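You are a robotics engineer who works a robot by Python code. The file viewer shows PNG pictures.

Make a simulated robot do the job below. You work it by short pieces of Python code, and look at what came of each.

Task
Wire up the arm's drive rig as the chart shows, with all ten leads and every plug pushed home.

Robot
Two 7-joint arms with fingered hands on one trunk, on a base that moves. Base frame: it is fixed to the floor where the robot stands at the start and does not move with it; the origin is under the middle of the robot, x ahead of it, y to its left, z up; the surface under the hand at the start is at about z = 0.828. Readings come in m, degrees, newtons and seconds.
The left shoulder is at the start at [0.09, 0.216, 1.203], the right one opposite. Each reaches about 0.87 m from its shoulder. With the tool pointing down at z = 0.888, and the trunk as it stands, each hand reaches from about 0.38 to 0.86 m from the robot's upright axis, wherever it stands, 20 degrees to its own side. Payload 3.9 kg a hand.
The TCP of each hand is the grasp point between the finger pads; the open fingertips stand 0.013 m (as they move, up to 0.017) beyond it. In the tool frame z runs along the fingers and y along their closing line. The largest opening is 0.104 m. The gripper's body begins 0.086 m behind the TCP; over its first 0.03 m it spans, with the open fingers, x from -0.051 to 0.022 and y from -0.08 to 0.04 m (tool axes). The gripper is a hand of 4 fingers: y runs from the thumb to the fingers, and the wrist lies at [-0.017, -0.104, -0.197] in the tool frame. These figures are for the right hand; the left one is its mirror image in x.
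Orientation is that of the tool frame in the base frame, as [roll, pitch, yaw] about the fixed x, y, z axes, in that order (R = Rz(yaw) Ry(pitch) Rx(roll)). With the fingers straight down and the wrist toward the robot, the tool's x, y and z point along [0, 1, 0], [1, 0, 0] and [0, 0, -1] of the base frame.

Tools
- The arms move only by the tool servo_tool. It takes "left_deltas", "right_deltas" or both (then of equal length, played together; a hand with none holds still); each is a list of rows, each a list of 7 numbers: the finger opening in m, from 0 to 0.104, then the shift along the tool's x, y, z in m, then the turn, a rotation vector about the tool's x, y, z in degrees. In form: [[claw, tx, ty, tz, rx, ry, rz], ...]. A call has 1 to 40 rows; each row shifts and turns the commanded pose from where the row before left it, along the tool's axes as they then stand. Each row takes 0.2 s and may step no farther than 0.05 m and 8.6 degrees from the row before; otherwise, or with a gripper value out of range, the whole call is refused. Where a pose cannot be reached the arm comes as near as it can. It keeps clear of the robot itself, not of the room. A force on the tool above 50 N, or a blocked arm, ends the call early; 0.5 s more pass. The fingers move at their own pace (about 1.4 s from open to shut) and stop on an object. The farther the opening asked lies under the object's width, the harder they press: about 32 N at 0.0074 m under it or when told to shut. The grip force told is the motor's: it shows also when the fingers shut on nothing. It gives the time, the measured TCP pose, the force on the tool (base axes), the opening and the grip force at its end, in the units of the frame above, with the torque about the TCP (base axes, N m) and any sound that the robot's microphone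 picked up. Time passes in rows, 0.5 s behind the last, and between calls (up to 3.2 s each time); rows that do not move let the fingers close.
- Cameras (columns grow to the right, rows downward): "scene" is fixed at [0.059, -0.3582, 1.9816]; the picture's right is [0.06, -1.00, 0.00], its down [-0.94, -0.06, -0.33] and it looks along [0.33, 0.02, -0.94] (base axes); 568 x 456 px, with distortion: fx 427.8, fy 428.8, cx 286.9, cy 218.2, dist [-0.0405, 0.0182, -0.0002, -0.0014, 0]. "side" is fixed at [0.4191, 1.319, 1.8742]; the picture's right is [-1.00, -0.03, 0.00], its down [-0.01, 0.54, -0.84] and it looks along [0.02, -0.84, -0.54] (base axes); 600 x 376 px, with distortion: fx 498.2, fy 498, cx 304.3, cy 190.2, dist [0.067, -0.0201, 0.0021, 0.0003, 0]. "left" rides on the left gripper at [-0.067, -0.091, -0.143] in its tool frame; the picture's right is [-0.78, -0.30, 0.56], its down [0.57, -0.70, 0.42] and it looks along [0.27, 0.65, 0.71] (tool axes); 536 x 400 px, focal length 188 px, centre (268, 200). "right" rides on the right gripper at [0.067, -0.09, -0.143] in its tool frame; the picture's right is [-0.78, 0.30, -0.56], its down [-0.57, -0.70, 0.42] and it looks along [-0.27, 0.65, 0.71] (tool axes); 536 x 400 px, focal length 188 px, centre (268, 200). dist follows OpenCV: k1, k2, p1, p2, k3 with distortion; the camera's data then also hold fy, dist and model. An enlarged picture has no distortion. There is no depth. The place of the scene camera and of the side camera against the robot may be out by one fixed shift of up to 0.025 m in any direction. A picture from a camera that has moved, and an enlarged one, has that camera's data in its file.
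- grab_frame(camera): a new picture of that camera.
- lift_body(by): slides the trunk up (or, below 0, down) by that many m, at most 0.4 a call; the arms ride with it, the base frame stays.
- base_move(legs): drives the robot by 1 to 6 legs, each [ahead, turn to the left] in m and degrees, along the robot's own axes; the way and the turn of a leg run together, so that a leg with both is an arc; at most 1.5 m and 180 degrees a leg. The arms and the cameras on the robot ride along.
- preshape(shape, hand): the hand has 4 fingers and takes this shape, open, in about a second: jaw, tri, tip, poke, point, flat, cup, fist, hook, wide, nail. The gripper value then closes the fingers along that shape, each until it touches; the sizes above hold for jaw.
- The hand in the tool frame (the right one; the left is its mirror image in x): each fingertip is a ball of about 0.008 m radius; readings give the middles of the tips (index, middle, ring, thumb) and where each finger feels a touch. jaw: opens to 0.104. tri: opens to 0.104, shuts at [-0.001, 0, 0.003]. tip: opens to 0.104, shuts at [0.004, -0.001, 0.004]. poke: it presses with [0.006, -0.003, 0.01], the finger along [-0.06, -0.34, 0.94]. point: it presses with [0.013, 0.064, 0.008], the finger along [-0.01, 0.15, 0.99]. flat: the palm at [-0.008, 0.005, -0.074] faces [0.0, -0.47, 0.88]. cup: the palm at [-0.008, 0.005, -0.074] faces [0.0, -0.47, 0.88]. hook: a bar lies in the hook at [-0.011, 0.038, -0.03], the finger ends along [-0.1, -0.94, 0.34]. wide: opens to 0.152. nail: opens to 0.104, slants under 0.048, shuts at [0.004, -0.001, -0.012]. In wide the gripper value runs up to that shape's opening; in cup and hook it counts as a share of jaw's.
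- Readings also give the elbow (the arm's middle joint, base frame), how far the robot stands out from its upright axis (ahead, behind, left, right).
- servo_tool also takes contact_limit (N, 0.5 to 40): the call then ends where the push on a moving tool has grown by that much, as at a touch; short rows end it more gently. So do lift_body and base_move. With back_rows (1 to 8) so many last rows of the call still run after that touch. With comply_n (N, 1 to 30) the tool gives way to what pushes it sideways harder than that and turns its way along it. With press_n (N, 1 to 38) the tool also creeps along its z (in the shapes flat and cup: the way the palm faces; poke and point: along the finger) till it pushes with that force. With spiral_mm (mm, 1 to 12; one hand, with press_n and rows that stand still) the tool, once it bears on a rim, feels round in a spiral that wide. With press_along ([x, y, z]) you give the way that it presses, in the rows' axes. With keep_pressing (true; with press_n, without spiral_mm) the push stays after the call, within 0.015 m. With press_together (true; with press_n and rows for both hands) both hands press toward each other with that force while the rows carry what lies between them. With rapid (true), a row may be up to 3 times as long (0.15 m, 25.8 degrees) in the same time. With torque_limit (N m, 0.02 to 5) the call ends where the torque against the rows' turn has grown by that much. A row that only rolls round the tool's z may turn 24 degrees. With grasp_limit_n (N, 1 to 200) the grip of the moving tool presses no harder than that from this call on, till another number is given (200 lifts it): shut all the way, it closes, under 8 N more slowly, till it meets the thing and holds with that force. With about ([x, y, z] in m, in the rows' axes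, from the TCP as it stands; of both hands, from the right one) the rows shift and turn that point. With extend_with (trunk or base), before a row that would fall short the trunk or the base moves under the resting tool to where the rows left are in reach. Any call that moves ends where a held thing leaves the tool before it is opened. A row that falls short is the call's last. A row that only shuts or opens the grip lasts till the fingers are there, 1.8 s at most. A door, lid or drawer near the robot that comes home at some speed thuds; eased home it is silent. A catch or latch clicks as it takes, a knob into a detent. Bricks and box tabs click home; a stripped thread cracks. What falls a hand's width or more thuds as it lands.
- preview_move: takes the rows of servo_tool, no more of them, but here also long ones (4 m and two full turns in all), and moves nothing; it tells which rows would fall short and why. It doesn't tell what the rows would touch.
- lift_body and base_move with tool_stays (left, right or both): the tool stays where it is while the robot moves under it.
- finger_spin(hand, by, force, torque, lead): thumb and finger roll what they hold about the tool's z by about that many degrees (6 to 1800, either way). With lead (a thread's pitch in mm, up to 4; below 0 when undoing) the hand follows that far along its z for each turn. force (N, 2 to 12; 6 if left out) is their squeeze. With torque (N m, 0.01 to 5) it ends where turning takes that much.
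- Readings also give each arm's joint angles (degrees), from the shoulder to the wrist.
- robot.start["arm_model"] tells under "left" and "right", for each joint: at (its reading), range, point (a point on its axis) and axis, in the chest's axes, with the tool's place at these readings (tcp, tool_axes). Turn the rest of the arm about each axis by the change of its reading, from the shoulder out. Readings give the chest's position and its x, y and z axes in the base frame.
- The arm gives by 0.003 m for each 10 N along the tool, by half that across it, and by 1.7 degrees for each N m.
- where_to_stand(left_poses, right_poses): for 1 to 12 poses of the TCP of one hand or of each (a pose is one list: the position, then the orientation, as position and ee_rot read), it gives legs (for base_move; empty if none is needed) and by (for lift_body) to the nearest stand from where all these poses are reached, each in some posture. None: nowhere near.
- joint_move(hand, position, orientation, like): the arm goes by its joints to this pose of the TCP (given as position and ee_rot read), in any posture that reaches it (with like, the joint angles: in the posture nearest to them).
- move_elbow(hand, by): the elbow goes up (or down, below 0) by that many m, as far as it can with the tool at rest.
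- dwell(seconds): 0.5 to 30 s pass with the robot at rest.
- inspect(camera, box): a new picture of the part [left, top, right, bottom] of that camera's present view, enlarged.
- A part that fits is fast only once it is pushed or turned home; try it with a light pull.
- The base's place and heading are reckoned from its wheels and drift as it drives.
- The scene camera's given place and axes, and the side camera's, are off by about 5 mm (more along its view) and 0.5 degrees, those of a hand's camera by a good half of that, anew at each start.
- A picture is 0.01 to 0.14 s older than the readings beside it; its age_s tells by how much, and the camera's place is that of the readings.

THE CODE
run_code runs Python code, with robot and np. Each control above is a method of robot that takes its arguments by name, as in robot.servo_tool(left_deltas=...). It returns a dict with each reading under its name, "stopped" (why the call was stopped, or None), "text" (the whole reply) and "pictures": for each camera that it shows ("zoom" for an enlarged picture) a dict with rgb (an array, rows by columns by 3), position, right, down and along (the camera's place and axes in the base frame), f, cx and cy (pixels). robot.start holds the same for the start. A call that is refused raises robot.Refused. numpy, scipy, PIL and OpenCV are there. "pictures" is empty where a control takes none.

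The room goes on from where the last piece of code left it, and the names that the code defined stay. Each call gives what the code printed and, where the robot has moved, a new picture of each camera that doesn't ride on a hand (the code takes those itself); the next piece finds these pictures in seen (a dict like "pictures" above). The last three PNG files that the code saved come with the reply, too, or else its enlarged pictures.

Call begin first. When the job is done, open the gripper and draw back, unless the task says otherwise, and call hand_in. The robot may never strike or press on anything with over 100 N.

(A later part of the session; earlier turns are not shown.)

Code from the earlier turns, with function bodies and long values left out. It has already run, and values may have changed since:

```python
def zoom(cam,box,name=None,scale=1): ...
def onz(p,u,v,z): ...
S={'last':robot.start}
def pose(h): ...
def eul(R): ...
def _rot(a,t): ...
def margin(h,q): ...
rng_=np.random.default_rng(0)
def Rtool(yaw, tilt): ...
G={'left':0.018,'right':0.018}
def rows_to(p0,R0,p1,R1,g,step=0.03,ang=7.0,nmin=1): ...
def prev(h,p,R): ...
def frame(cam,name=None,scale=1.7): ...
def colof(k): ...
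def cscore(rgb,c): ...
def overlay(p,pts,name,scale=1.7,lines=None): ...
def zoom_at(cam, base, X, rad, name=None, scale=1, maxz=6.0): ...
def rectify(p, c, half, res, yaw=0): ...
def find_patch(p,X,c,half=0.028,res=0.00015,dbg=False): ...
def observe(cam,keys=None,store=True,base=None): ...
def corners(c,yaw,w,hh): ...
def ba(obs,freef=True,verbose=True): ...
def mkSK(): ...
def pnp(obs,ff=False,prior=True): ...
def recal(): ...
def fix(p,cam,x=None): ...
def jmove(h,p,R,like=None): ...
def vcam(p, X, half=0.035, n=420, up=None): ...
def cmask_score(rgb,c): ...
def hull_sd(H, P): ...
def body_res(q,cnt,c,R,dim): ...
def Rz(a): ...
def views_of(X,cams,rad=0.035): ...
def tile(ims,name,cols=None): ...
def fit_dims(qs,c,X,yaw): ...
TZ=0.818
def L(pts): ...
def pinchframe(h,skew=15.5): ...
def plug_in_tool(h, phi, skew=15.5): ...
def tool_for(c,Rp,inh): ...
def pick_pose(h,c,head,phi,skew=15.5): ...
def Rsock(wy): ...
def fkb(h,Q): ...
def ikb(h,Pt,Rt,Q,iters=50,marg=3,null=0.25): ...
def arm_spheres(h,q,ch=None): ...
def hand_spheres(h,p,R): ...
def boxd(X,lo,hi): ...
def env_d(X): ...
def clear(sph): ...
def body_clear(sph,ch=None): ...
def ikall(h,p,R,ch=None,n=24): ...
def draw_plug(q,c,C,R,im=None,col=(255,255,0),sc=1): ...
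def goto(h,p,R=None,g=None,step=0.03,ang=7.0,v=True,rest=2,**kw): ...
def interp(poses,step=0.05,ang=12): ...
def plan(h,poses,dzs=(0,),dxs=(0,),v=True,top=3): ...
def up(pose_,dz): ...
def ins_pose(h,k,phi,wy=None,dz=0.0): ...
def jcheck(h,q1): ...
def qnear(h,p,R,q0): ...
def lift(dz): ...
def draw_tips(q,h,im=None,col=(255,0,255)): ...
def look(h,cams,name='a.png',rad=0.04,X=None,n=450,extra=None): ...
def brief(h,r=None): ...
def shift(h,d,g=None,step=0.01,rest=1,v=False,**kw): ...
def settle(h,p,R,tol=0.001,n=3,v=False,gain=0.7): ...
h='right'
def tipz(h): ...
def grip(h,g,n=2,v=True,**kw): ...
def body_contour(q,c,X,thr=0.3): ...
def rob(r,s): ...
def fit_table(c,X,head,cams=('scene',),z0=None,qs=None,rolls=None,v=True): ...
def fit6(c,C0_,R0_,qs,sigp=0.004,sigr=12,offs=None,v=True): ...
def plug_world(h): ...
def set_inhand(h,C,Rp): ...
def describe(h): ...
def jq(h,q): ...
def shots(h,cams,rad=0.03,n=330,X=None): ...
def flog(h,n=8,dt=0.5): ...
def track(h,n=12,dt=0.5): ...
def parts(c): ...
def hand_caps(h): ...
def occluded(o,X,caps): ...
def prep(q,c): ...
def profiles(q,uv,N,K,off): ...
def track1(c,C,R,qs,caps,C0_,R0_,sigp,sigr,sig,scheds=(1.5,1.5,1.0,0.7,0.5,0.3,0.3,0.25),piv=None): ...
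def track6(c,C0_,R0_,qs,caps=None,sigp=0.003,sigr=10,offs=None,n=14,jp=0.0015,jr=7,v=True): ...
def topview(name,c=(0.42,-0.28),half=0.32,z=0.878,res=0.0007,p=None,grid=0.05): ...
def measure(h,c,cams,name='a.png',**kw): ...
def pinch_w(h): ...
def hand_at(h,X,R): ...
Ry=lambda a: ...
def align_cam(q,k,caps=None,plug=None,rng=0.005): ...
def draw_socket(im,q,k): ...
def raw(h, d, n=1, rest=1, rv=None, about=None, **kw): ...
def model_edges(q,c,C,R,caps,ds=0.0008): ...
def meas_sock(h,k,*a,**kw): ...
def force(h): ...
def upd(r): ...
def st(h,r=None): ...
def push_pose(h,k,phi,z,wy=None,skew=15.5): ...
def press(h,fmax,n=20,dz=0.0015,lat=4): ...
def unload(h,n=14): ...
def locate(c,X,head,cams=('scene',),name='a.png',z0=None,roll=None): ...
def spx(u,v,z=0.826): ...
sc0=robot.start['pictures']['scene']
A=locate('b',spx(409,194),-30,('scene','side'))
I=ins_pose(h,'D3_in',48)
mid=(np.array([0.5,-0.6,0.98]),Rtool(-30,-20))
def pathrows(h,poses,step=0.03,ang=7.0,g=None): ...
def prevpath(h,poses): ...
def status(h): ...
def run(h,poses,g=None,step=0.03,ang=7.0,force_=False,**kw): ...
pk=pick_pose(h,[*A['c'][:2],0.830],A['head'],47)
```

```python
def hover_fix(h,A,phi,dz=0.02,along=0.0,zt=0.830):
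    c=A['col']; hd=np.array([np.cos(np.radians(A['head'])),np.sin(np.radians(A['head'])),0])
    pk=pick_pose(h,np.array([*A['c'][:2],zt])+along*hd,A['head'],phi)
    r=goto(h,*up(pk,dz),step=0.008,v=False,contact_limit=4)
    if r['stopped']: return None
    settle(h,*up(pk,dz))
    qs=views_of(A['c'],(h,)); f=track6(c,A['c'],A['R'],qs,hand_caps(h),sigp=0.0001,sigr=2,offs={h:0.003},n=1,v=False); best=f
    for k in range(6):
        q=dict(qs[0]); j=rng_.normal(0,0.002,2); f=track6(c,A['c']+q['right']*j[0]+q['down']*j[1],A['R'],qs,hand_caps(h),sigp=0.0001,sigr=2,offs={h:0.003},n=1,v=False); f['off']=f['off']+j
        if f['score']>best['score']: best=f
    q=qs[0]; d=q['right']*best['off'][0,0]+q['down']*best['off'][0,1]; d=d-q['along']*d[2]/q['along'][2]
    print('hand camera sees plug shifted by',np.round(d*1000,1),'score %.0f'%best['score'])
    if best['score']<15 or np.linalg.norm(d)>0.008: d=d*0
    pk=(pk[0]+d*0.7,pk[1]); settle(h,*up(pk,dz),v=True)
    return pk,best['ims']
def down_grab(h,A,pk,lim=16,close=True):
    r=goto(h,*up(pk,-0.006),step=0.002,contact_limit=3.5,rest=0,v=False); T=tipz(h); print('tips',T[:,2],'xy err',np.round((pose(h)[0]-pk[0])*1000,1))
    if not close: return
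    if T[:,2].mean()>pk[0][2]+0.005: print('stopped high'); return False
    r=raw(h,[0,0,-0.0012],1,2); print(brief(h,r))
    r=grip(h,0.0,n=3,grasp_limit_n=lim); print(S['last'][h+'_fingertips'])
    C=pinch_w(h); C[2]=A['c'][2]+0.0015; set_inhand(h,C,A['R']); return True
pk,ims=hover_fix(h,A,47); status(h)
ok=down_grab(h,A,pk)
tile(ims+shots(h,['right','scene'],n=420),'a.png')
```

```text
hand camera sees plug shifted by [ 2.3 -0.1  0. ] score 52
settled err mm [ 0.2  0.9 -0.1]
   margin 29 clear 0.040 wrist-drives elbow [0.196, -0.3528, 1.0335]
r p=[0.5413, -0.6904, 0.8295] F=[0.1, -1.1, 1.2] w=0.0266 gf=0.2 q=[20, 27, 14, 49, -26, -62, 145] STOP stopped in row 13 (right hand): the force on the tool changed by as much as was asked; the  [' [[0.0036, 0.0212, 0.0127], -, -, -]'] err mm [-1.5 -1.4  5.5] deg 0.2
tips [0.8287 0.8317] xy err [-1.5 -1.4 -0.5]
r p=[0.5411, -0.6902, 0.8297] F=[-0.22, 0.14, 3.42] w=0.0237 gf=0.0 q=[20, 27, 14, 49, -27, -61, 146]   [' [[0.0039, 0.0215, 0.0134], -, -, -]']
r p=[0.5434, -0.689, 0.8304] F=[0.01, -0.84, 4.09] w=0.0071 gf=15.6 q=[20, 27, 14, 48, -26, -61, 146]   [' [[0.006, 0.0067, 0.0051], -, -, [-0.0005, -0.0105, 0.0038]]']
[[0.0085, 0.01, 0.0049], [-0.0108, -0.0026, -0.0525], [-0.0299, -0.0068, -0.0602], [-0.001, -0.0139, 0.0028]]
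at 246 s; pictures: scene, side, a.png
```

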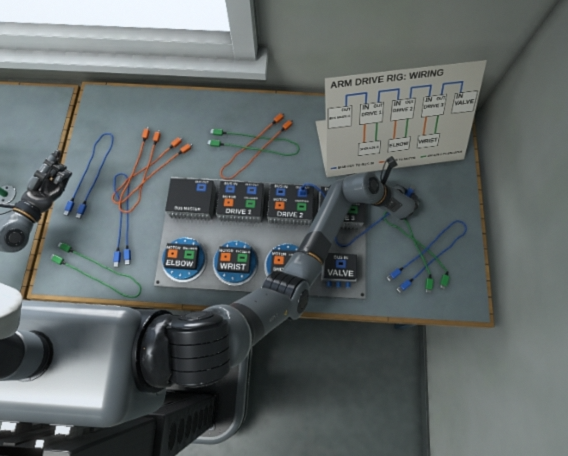

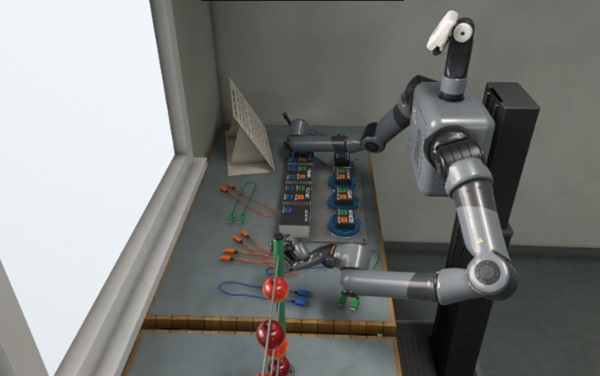

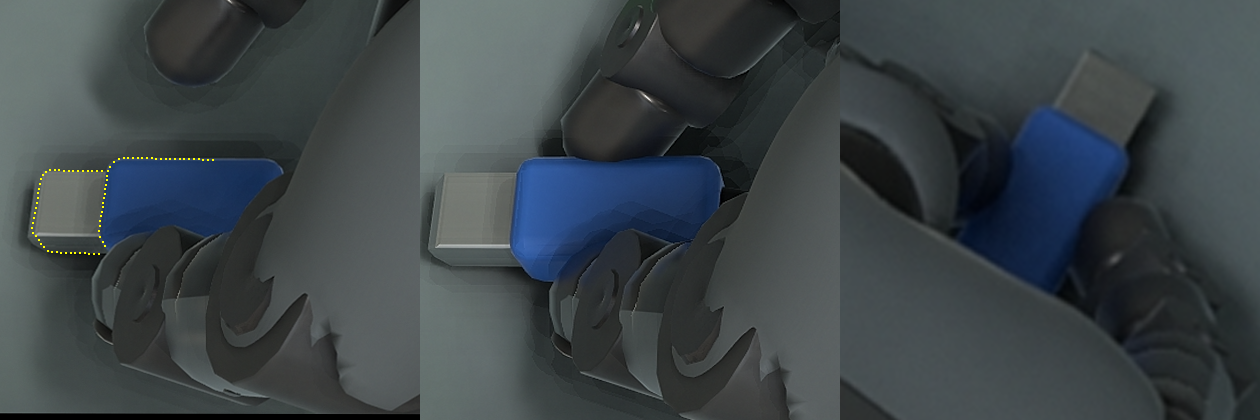

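```python
scf=fix(sc0,'scene'); print('wall foot',onz(scf,425,335,0),onz(scf,428,450,0),'table edge',onz(scf,494,320,TZ),onz(scf,478,160,TZ))
grip(h,0.028,n=2); shift(h,[0,0,0.03],step=0.01); 
ok=run(h,[up(pk,0.14),(np.array([0.50,-0.62,1.03]),Rtool(-60,-20)),(np.array([0.45,-0.58,1.05]),Rtool(30,0))],g=0.028)
Ga=locate('g',spx(429,285),178,('scene','right'),'a.png')
zoom('scene',[365,180,495,305],'b.png',1.5);
```

```text
wall foot [ 0.2207 -0.9772  0.    ] [-0.2445 -0.9695  0.    ] table edge [ 0.2002 -0.9091  0.818 ] [ 0.6725 -0.9097  0.818 ]
r p=[0.5437, -0.6908, 0.8322] F=[0.1, -0.2, 0.32] w=0.029 gf=0.1 q=[20, 27, 14, 49, -26, -62, 145]   
preview: every row is in reach
r p=[0.4501, -0.5805, 1.0503] F=[0.16, 0.26, -0.28] w=0.0289 gf=0.1 q=[-5, 60, 33, 93, 84, -88, -39]    err mm [ 0.1 -0.5  0.3] deg 0.4
   margin 27 clear 0.234 palm-drives elbow [0.0763, -0.4812, 1.1323]
  roll 0 score 82;  roll 90 score 58; -> g [ 0.287  -0.7375  0.8253] head 171.7 pitch 1.1 bank -0.3 roll 0 off [ 0.1 -0. ]
at 256 s; pictures: scene, side, a.png, b.png
```

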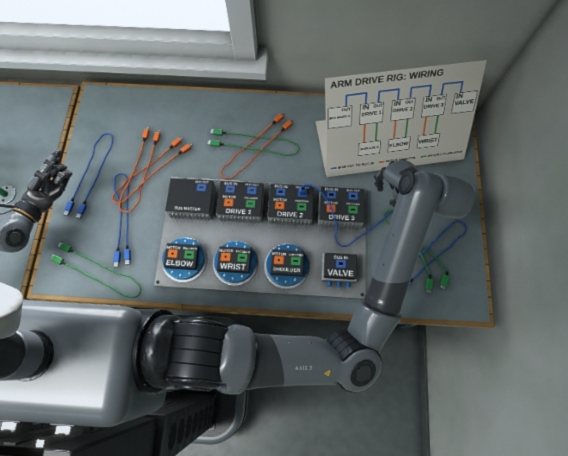

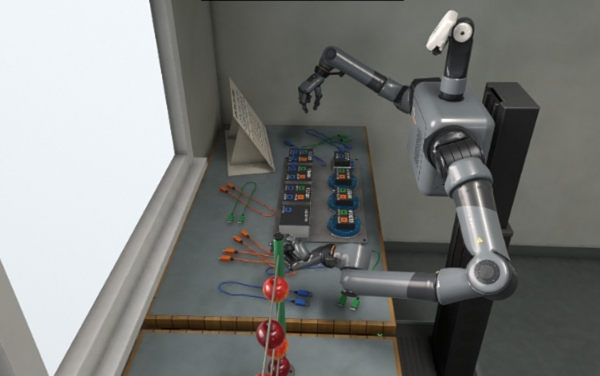

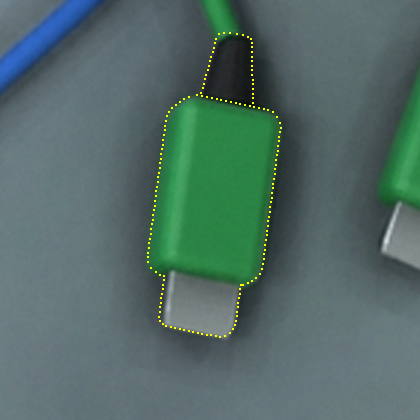

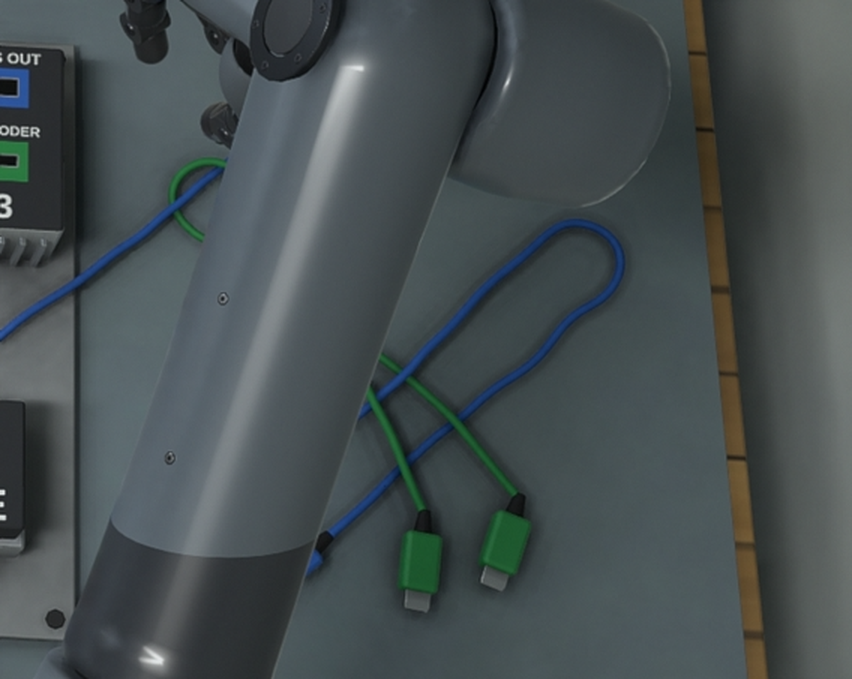

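```python
def pick_pose(h,c,head,phi,skew=15.5,flip=None):
    inh=plug_in_tool(h,phi,skew); o=[]
    for fl in(0,180):
        Rp=Rz(np.radians(head))@_rot(np.array([1.,0,0]),np.radians(fl)); o.append(tool_for(c,Rp,inh))
    return min(o,key=lambda a:a[1][2,2])
def Rxw(a): return _rot(np.array([1.,0,0]),np.radians(a))
for phi in(85,70,-85):
    pk=pick_pose(h,[*Ga['c'][:2],0.830],Ga['head'],phi); print(phi,eul(pk[1]).round())
    top=(np.array([0.55,-0.60,1.36]),Ry(-60)@Rtool(20,0))
    cs=plan(h,[up(pk,0.08),pk,up(pk,0.12),(np.array([0.52,-0.62,1.08]),Rtool(20,0)),top],dzs=(0.06,0,-0.08),top=2)
```

```text
85 [-180.   -5.  156.]
  no posture at the first pose
70 [-176.  -20.  155.]
  no posture at the first pose
-85 [178.   5. -24.]
  dz 0 dx 0 margin 25 q0 [-30  80   4  91  45 -83 114] q1 [  1  67  48  94 103 -48 -45] clear 0.077 palm-table body 0.283
  dz -0.08 dx 0 margin 17 q0 [-34  77  21  96  43 -94 106] q1 [  9  77  45  87 103 -51 -40] clear 0.077 palm-table body 0.285
at 256 s; pictures: none, as the robot has not moved
```

```python
pk=pick_pose(h,[*Ga['c'][:2],0.830],Ga['head'],-85)
ok=run(h,[(np.array([0.40,-0.68,1.0]),Rtool(-40,0)),up(pk,0.10)],g=0.026)
if ok:
    pk,ims=hover_fix(h,Ga,-85); status(h)
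    ok=down_grab(h,Ga,pk)
    if ok: shift(h,[0,0,0.03],step=0.008,v=True); print(S['last']['right_fingertips'])
    tile(ims+shots(h,['right','side'],n=420),'a.png')
```

```text
preview: every row is in reach
r p=[0.2836, -0.7408, 0.9336] F=[-0.09, 0.14, -0.37] w=0.0264 gf=0.1 q=[-8, 42, 28, 86, 1, -99, 80]    err mm [ 0.1 -4.5 -0.4] deg 0.4
   margin 16 clear 0.169 palm-rwall elbow [0.0589, -0.4286, 1.0572]
hand camera sees plug shifted by [ 1.5 -1.4  0. ] score 75
settled err mm [-0.5  0.5  0.5]
   margin 26 clear 0.098 palm-table elbow [0.063, -0.4075, 1.0426]
r p=[0.2859, -0.7368, 0.8341] F=[0.1, 0.4, 0.4] w=0.0271 gf=0.1 q=[-6, 37, 22, 74, -2, -86, 85] STOP stopped in row 13 (right hand): the force on the tool changed by as much as was asked; the  [' [-, -, -, [0.0038, -0.0247, 0.0132]]'] err mm [1.3 0.4 6.1] deg 0.2
tips [0.8307 0.8306] xy err [1.3 0.4 0.1]
r p=[0.2845, -0.7365, 0.8351] F=[-0.11, 0.07, 3.01] w=0.0238 gf=0.1 q=[-6, 37, 22, 74, -2, -86, 85]   [' [-, -, -, [0.0037, -0.0244, 0.0142]]']
r p=[0.2848, -0.737, 0.8328] F=[0.66, 0.49, 2.16] w=0.0142 gf=16.3 q=[-6, 37, 22, 74, -2, -86, 85]   [' [[0.0052, 0.0079, 0.0036], -, -, [-0.0014, -0.009, 0.0027]]']
[[0.0084, 0.0131, 0.0039], [-0.0107, -0.0037, -0.0532], [-0.0308, -0.0068, -0.0612], [-0.0028, -0.0145, 0.0022]]
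r p=[0.2843, -0.7377, 0.8626] F=[1.2, 1.1, 0.1] w=0.0142 gf=16.6 q=[-7, 38, 24, 78, -2, -90, 83]   [' [[0.0054, 0.0083, 0.0028], -, -, [-0.0007, -0.0092, 0.0022]]'] err mm [-0.5 -0.7 -0.2] deg 0.1
[[0.0084, 0.0131, 0.0039], [-0.011, -0.0023, -0.0572], [-0.0304, -0.0049, -0.0645], [-0.0024, -0.0141, 0.0018]]
at 276 s; pictures: scene, side, a.png
```

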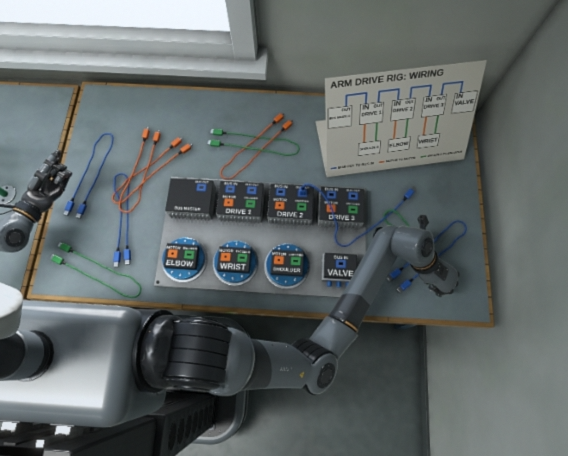

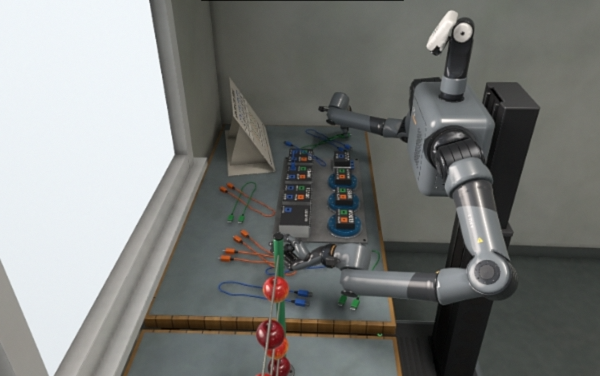

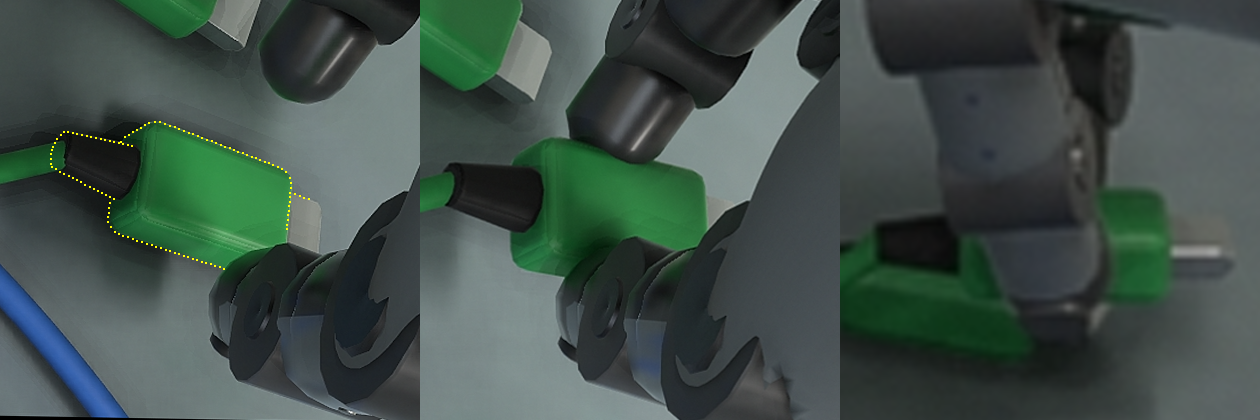

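```python
ok=run(h,[up(pose(h),0.08),(np.array([0.42,-0.66,1.0]),Rtool(-40,0)),(np.array([0.53,-0.60,1.08]),Ry(-15)@Rtool(20,0))],step=0.02,ang=5)
zoom('side',[255,50,395,170],'a.png',1.3)
ok=ok and run(h,[(np.array([0.55,-0.60,1.25]),Ry(-45)@Rtool(20,0))],step=0.015,ang=5)
zoom('side',[240,30,400,170],'b.png',1.3);
```

```text
preview: every row is in reach
r p=[0.5288, -0.5983, 1.0794] F=[-0.24, 0.5, -0.25] w=0.0139 gf=16.1 q=[3, 58, 30, 89, 79, -73, -36]   [' [[0.007, 0.0086, 0.0031], -, -, [0.0022, -0.0085, 0.0019]]'] err mm [-1.2  1.7 -0.6] deg 0.4
   margin 41 clear 0.210 palm-chart elbow [0.1074, -0.4802, 1.1262]
preview: every row is in reach
r p=[0.5525, -0.6016, 1.2515] F=[-0.36, 0.28, -0.33] w=0.0138 gf=16.3 q=[8, 55, 45, 95, 86, -65, -41]   [' [[0.006, 0.0087, 0.0041], -, -, [0.0013, -0.0075, 0.0027]]'] err mm [ 2.5 -1.6  1.5] deg 0.1
   margin 49 clear 0.212 upper-motors elbow [0.1238, -0.4729, 1.1214]
at 287 s; pictures: scene, side, a.png, b.png
```

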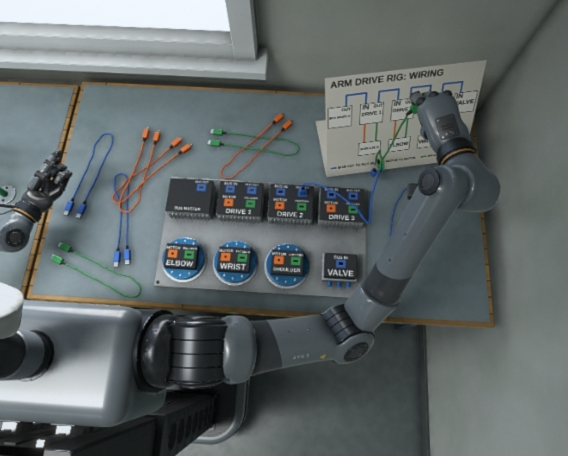

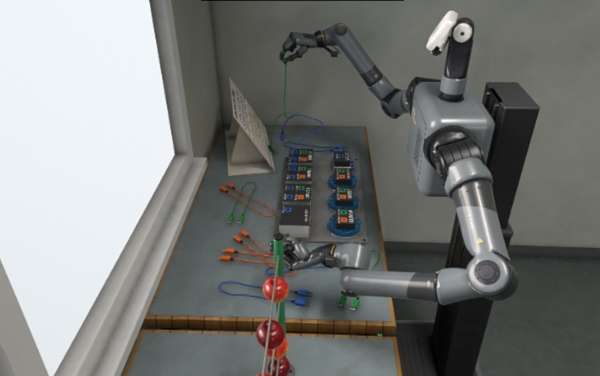

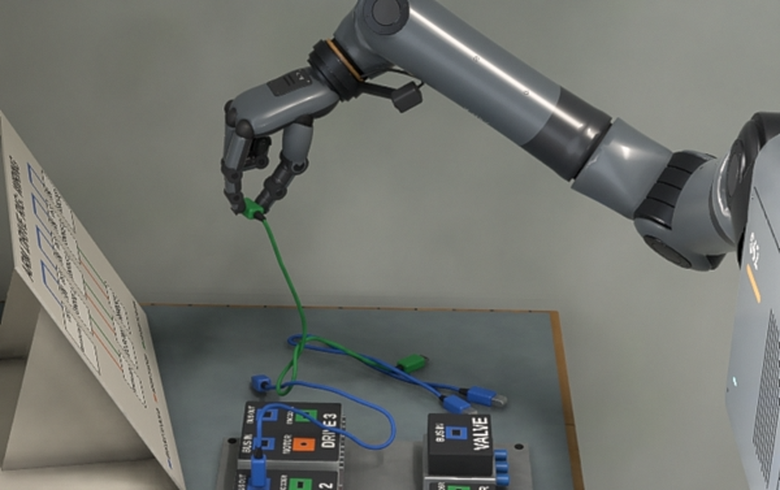

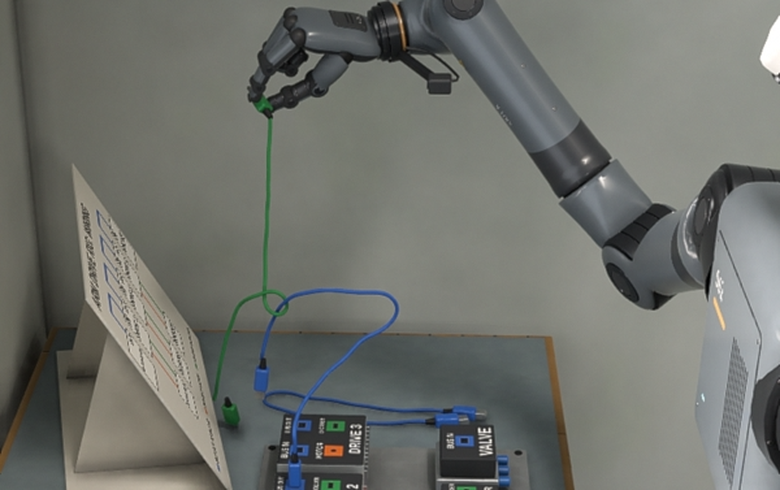

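```python
zoom('side',[268,95,330,150],'a.png',1.3); zoom('scene',[340,125,435,225],'b.png',1.3); frame('right','c.png',1.3);
```

```text
at 289 s; pictures: a.png, b.png, c.png
```

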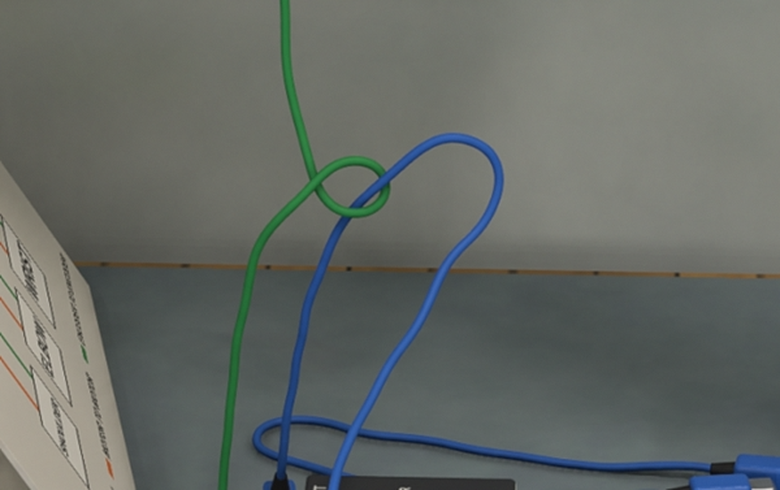

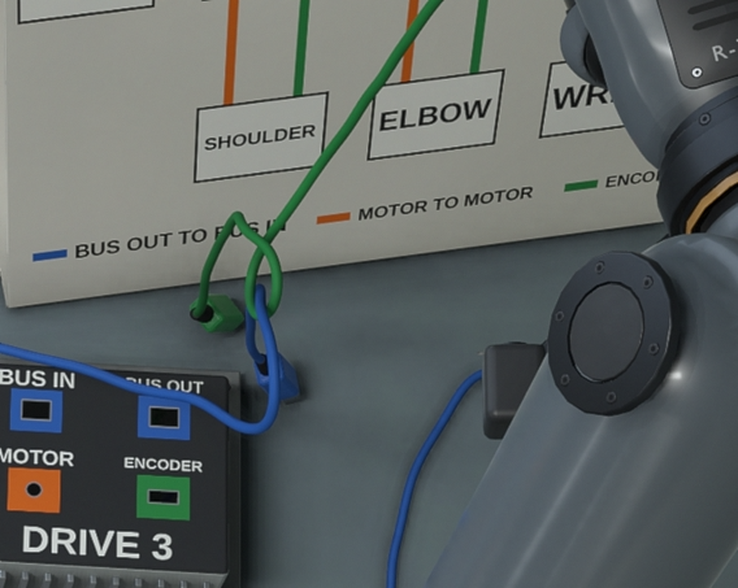

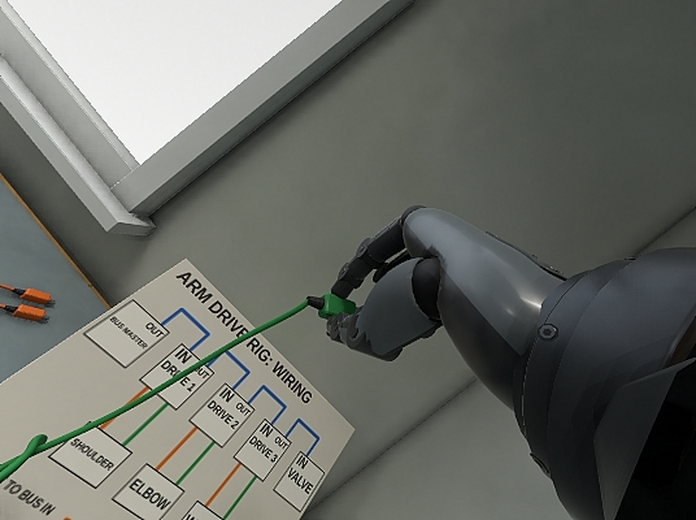

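```python
R0=pose(h)[1]
ok=run(h,[(np.array([0.46,-0.74,1.24]),R0)],step=0.012)
ims=[zoom('side',[255,60,385,160])['rgb']]
ok=run(h,[(np.array([0.47,-0.78,1.10]),Ry(-20)@Rtool(0,0))],step=0.012,ang=4)
ims.append(zoom('side',[255,70,385,170])['rgb']); tile(ims,'a.png')
```

```text
preview: every row is in reach
r p=[0.4579, -0.738, 1.2391] F=[0.29, -0.03, -0.33] w=0.0139 gf=16.4 q=[9, 66, 59, 64, 95, -81, -63]   [' [[0.0058, 0.0088, 0.0044], -, -, [0.0009, -0.0092, 0.0028]]'] err mm [-2.1  2.  -0.9] deg 0.1
   margin 34 clear 0.112 fore-rwall elbow [0.1163, -0.4973, 1.1756]
preview: every row is in reach
r p=[0.4693, -0.7815, 1.1] F=[0.16, -0.1, -0.49] w=0.0139 gf=16.1 q=[12, 68, 38, 52, 81, -71, -48]   [' [[0.0053, 0.0085, 0.0043], -, -, [0.0015, -0.0091, 0.0029]]'] err mm [-0.7 -1.5  0. ] deg 0.1
   margin 43 clear 0.105 fore-rwall elbow [0.1328, -0.4966, 1.188]
at 296 s; pictures: scene, side, a.png
```

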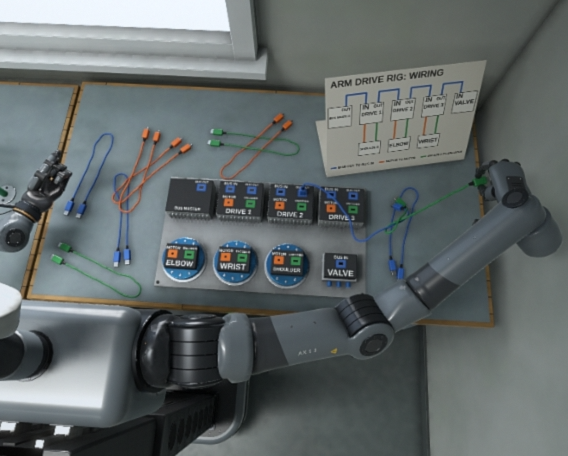

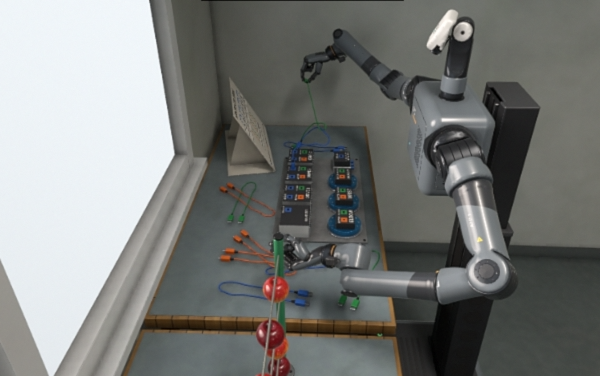

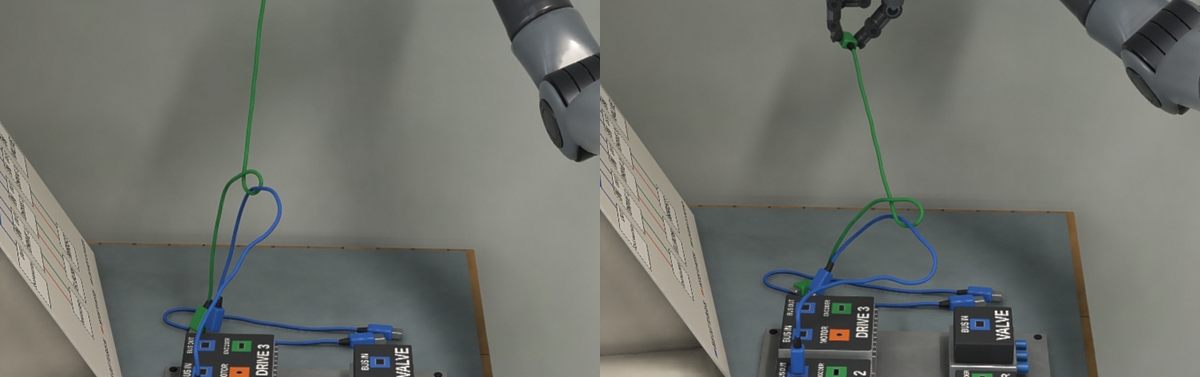

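```python
def put_down(h,xy,R,g=0.03,zh=0.86):
    goto(h,[xy[0],xy[1],zh],R,step=0.012,ang=4,v=False)
    r=goto(h,[xy[0],xy[1],0.822],R,step=0.003,contact_limit=3,rest=0,v=False)
    raw(h,[0,0,0.002],1,1); grip(h,g,n=2,v=False); shift(h,[0,0,0.03],step=0.01); shift(h,[0,0,0.09],step=0.03)
Rr=Rtool(-35,0)
ok=run(h,[(np.array([0.45,-0.82,0.96]),Rr)],step=0.012,ang=4)
if ok:
    put_down(h,(0.42,-0.84),Rr)
    run(h,[(np.array([0.40,-0.62,1.08]),Rtool(20,0)),(np.array([0.42,-0.42,1.10]),Rtool(60,10))])
    zoom('scene',[330,165,490,295],'a.png',1.7)
```

```text
preview: every row is in reach
r p=[0.4513, -0.8196, 0.9595] F=[-0.27, -0.07, -0.6] w=0.0139 gf=16.0 q=[18, 63, 17, 42, 53, -57, -9]   [' [[0.0063, 0.009, 0.0043], -, -, [0.0007, -0.0089, 0.0031]]'] err mm [ 1.3  0.4 -0.5] deg 0.2
   margin 41 clear 0.079 palm-rwall elbow [0.1625, -0.4807, 1.1635]
r p=[0.4311, -0.8316, 0.8929] F=[0.5, -0.2, -0.7] w=0.0139 gf=15.9 q=[34, 67, -21, 14, 90, -42, -27]  ['right hand out of reach, approached as far as the arm can: row 7 (row 7: the arm is stretched; short by 0.012 m and 0.0 degrees)'] [' [[0.0069, 0.009, 0.004], -, -, [0.001, -0.0073, 0.003]]'] err mm [11.1  8.4 32.9] deg 0.2
r p=[0.4311, -0.831, 0.8874] F=[0.6, -0.1, -0.5] w=0.0139 gf=16.1 q=[27, 68, -19, 21, 89, -41, -22]  ['right hand out of reach, approached as far as the arm can: row 3 (row 3: the arm is stretched; short by 0.003 m and 0.0 degrees)'] [' [[0.0064, 0.009, 0.0041], -, -, [0.0012, -0.0084, 0.0029]]'] err mm [11.1  9.  65.4] deg 0.1
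preview: every row is in reach
r p=[0.4171, -0.4207, 1.0992] F=[0.18, 0.52, -0.17] w=0.03 gf=0.2 q=[-41, 81, 49, 122, 113, -67, -50]    err mm [-2.9 -0.7 -0.8] deg 0.3
   margin 22 clear 0.277 palm-chart elbow [0.0022, -0.5073, 1.2569]
at 311 s; pictures: scene, side, a.png
```

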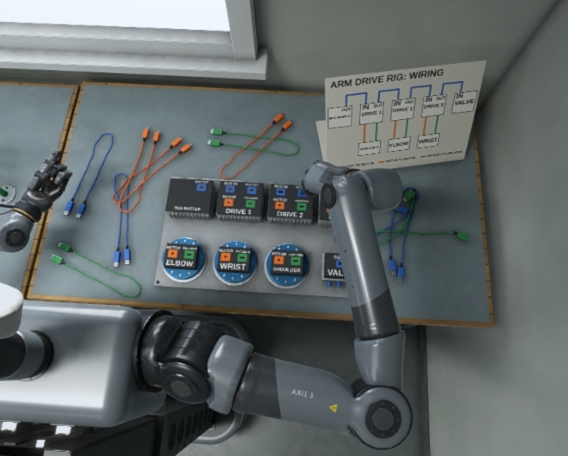

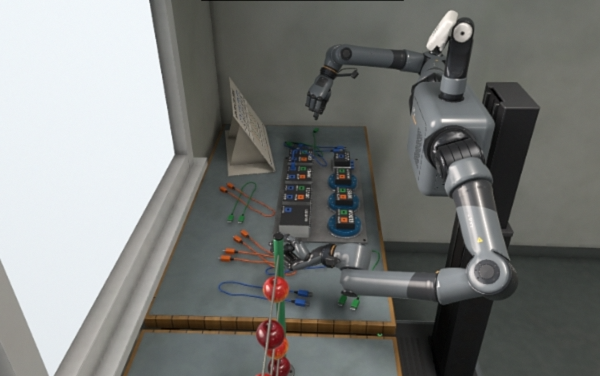

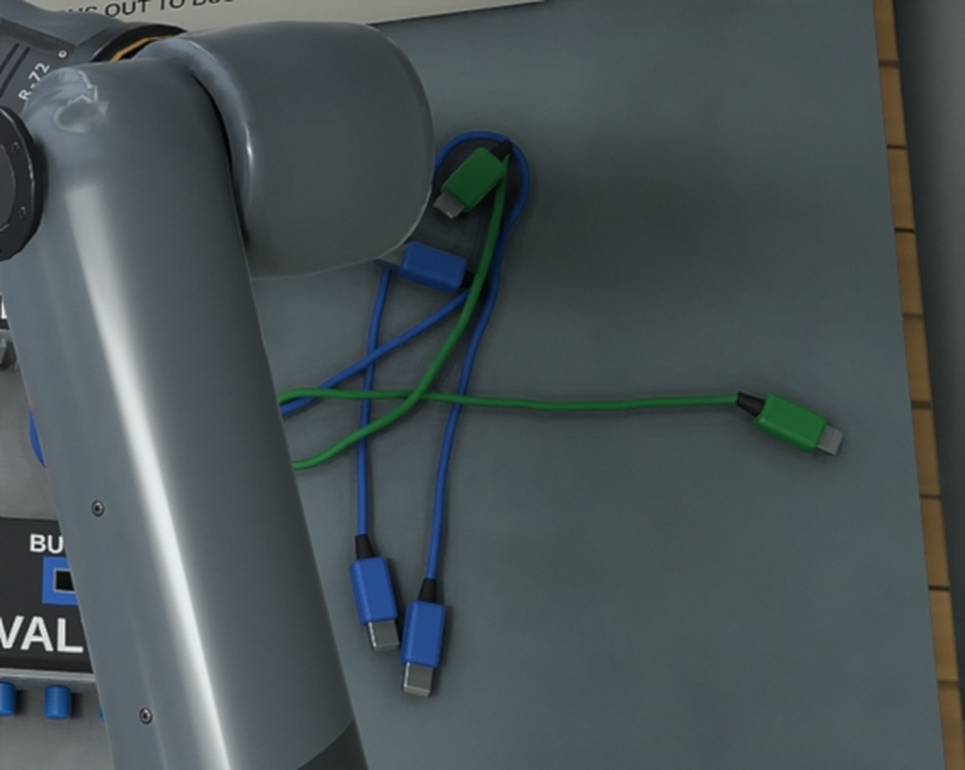

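```python
def put_down(h,xy,R,g=0.03,zh=0.86):
    if not prevpath(h,[(np.array([xy[0],xy[1],zh]),R),(np.array([xy[0],xy[1],0.822]),R)]): return False
    goto(h,[xy[0],xy[1],zh],R,step=0.012,ang=4,v=False)
    r=goto(h,[xy[0],xy[1],0.820],R,step=0.003,contact_limit=3,rest=0,v=False)
    if not r['stopped'] or 'force' not in r['stopped']: print('no touch'); return False
    raw(h,[0,0,0.002],1,1); grip(h,g,n=2,v=False); shift(h,[0,0,0.03],step=0.01); shift(h,[0,0,0.09],step=0.03); return True
run(h,[(np.array([0.42,-0.22,1.10]),Rtool(70,15))])
zoom('scene',[330,170,450,290],'a.png',1.7); zoom('side',[270,115,370,180],'b.png',1.5);
```

```text
preview: every row is in reach
r p=[0.4198, -0.2199, 1.1022] F=[0.18, 0.59, 0.3] w=0.03 gf=0.0 q=[-46, 101, 50, 144, 103, -43, -26]    err mm [-0.2  0.1  2.2] deg 0.3
   margin 0 clear 0.284 palm-drives elbow [0.0634, -0.5028, 1.3373]
at 313 s; pictures: scene, side, a.png, b.png
```

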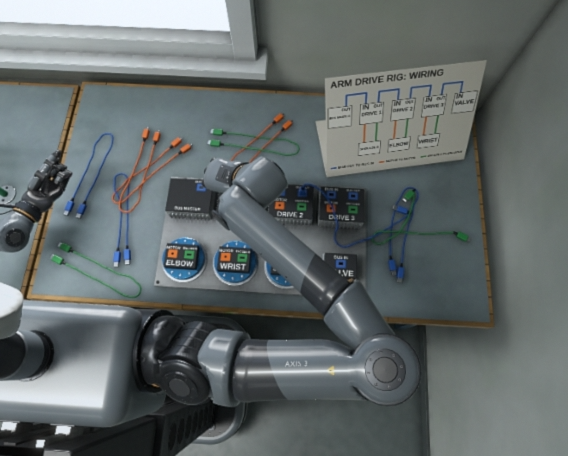

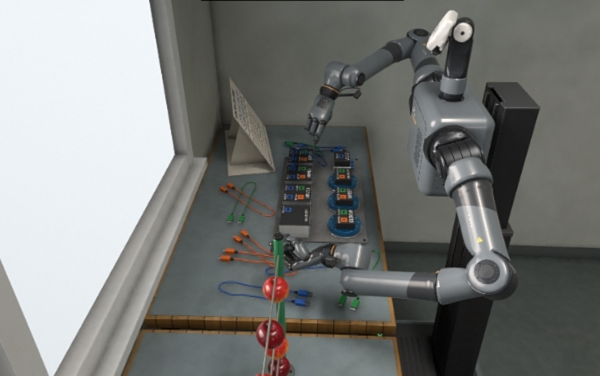

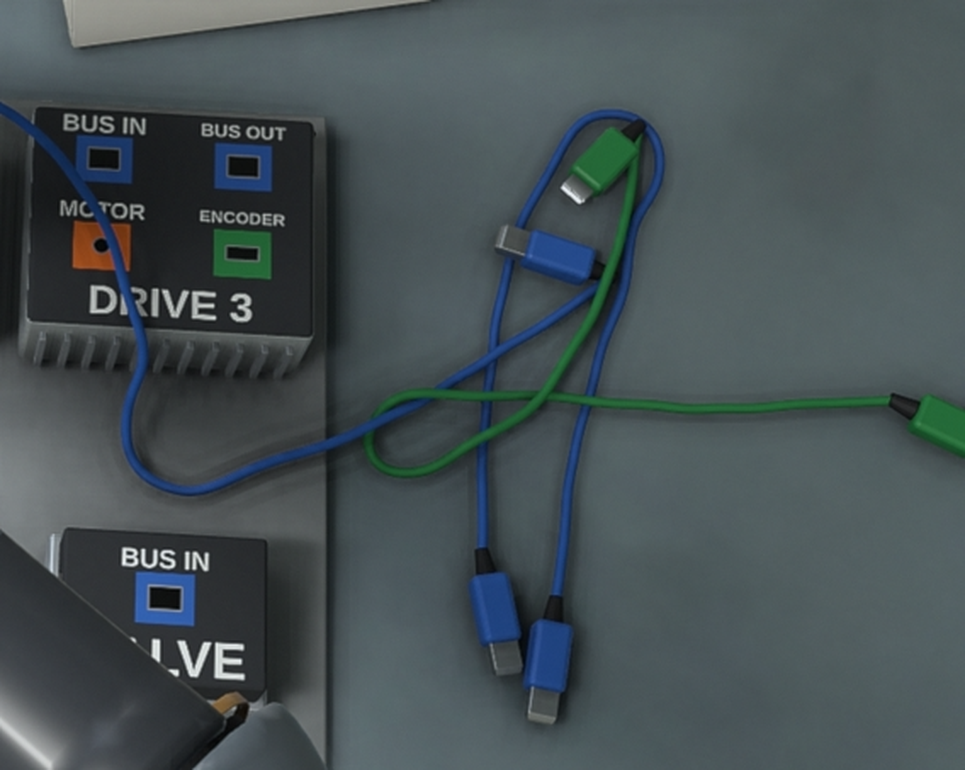

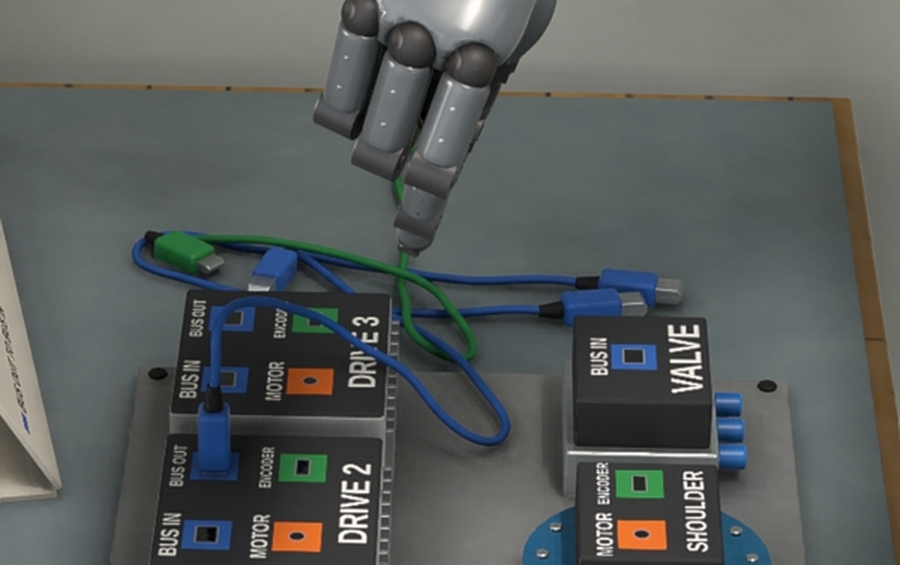

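```python
def elbow(h,by):
    r=upd(robot.move_elbow(hand=h,by=float(by))); print('elbow',r[h+'_elbow'],[int(a) for a in r[h+'_joint angles']],r['stopped'])
Gb=locate('g',spx(405,190),137,('scene','side'),'a.png')
run(h,[(np.array([0.45,-0.40,1.08]),Rtool(50,5))]); elbow(h,-0.2)
for phi in(85,60,-85):
    pk=pick_pose(h,[*Gb['c'][:2],0.830],Gb['head'],phi); print(phi,eul(pk[1]).round())
    Rd=Rz(np.radians(-20))@pk[1]
    cs=plan(h,[up(pk,0.08),pk,up(pk,0.12),(np.array([0.27,-0.76,0.95]),Rd),(np.array([0.27,-0.76,0.83]),Rd)],dzs=(0,-0.08),top=2)
```

```text
not seen
preview: every row is in reach
r p=[0.4519, -0.3977, 1.0792] F=[-0.05, -0.14, -0.1] w=0.03 gf=0.1 q=[-45, 93, 44, 119, 115, -54, -38]    err mm [ 1.9  2.3 -0.8] deg 0.3
   margin 20 clear 0.227 palm-chart elbow [0.0368, -0.511, 1.3103]
elbow [0.0752, -0.4729, 1.1161] [-6, 57, 27, 122, 86, -89, -31] None
Traceback (most recent call last):
  File "code70", line 7, in <module>
    pk=pick_pose(h,[*Gb['c'][:2],0.830],Gb['head'],phi); print(phi,eul(pk[1]).round())
                     ~~^^^^^
TypeError: 'NoneType' object is not subscriptable
at 317 s; pictures: scene, side, a.png
```

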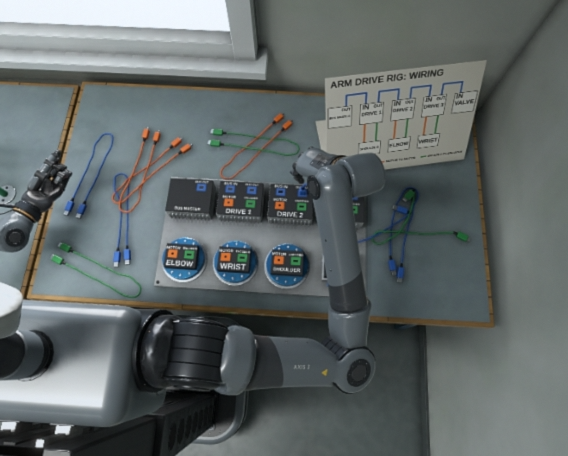

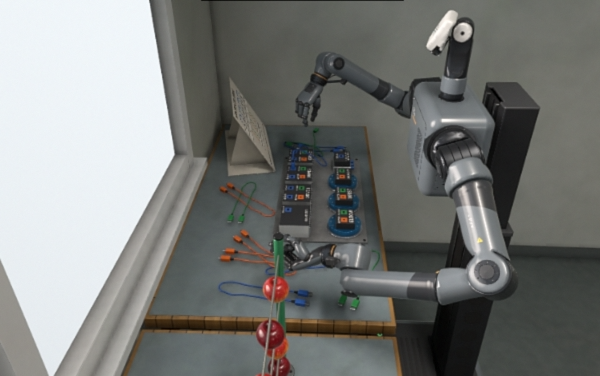

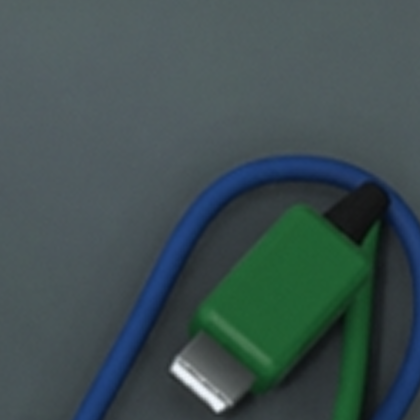

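```python
Gb=locate('g',spx(407,196),137,('scene','side'),'a.png')
for phi in(85,60,-85):
    pk=pick_pose(h,[*Gb['c'][:2],0.830],Gb['head'],phi); print(phi,eul(pk[1]).round())
    Rd=Rz(np.radians(-20))@pk[1]
    cs=plan(h,[up(pk,0.08),pk,up(pk,0.12),(np.array([0.27,-0.76,0.95]),Rd),(np.array([0.27,-0.76,0.83]),Rd)],dzs=(0,-0.08,-0.15),top=2)
```

```text
roll 0 score 55;  roll 90 score 44; -> g [ 0.544  -0.7005  0.824 ] head -130.8 pitch -1.3 bank 0.2 roll 0 off [ 0.2 -0.1 -0.2  0.8]
85 [-180.   -5. -146.]
  no posture at the first pose
60 [-172.  -29. -149.]
  no posture at the first pose
-85 [178.   5.  34.]
  dz 0 dx 0 margin 36 q0 [ 30  28  37  58 -14 -63  22] q1 [  5  17  59  79 -13 -60  21] clear 0.071 cam-drives body 0.121
  dz 0 dx 0 margin 39 q0 [ 17  47   6  63  13 -64  43] q1 [-18  35  30  82   7 -60  50] clear 0.071 cam-drives body 0.183
at 317 s; pictures: a.png
```

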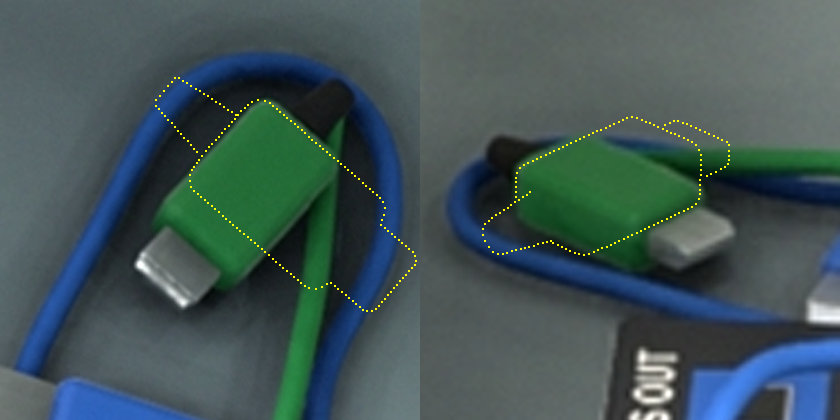

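```python
def locate(c,X,head,cams=('scene',),name='a.png',z0=None,roll=None,sigr=5,pitch=0,n=8):
    z0=TZ+0.001 if z0 is None else z0; X=np.array([X[0],X[1],z0+0.007]); qs=views_of(X,cams)
    f0=fit_table(c,X,head,qs=qs[:1],z0=z0,v=False); C=X
    if 'c' in f0 and abs((f0['head']-head+180)%360-180)<25: head=f0['head']; C=f0['c']; jp=0.0008
    else: jp=0.003
    best=None; caps=hand_caps('right')+hand_caps('left')
    for roll in((roll,) if roll is not None else (0,90) if c!='o' else(0,)):
        R=Rz(np.radians(head))@Ry(-pitch)@_rot(np.array([1.,0,0]),np.radians(roll))
        f=track6(c,C,R,qs,caps,sigp=0.0015 if len(qs)==1 and jp<0.002 else 0.004,sigr=sigr,n=n if jp<0.002 else 20,jp=jp,jr=sigr,v=False); f['roll']=roll
        if best is None or f['score']>best['score']: best=f
        print('  roll',roll,'score %.0f'%f['score'],end=';')
    f=best; a=f['R'][:,0]; f['head']=np.degrees(np.arctan2(a[1],a[0])); f['pitch']=np.degrees(np.arcsin(a[2])); f['bank']=np.degrees(np.arcsin(f['R'][2,1 if f['roll']==0 else 2]))
    print(' ->',c,f['c'],'head %.1f pitch %.1f bank %.1f roll %d'%(f['head'],f['pitch'],f['bank'],f['roll']),'off',np.round(f['off'].ravel()*1000,1))
    if name: tile(f['ims'],name)
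    return f
Gb=locate('g',[0.545,-0.694],140,('scene','side'),'a.png',roll=0,sigr=10)
for phi in(85,60,-85):
    pk=pick_pose(h,[*Gb['c'][:2],0.830],Gb['head'],phi); print(phi,eul(pk[1]).round())
    Rd=Rz(np.radians(-20))@pk[1]
    cs=plan(h,[up(pk,0.08),pk,up(pk,0.12),(np.array([0.27,-0.76,0.95]),Rd),(np.array([0.27,-0.76,0.83]),Rd)],dzs=(0,-0.08,-0.15),top=2)
```

```text
roll 0 score 114; -> g [ 0.5444 -0.6932  0.8247] head 139.0 pitch 1.1 bank -0.5 roll 0 off [-0.  -0.   0.2  0.3]
85 [-180.   -5.  123.]
  no posture at the first pose
60 [-172.  -29.  121.]
  no posture at the first pose
-85 [178.   5. -56.]
  no posture at the first pose
at 317 s; pictures: a.png
```

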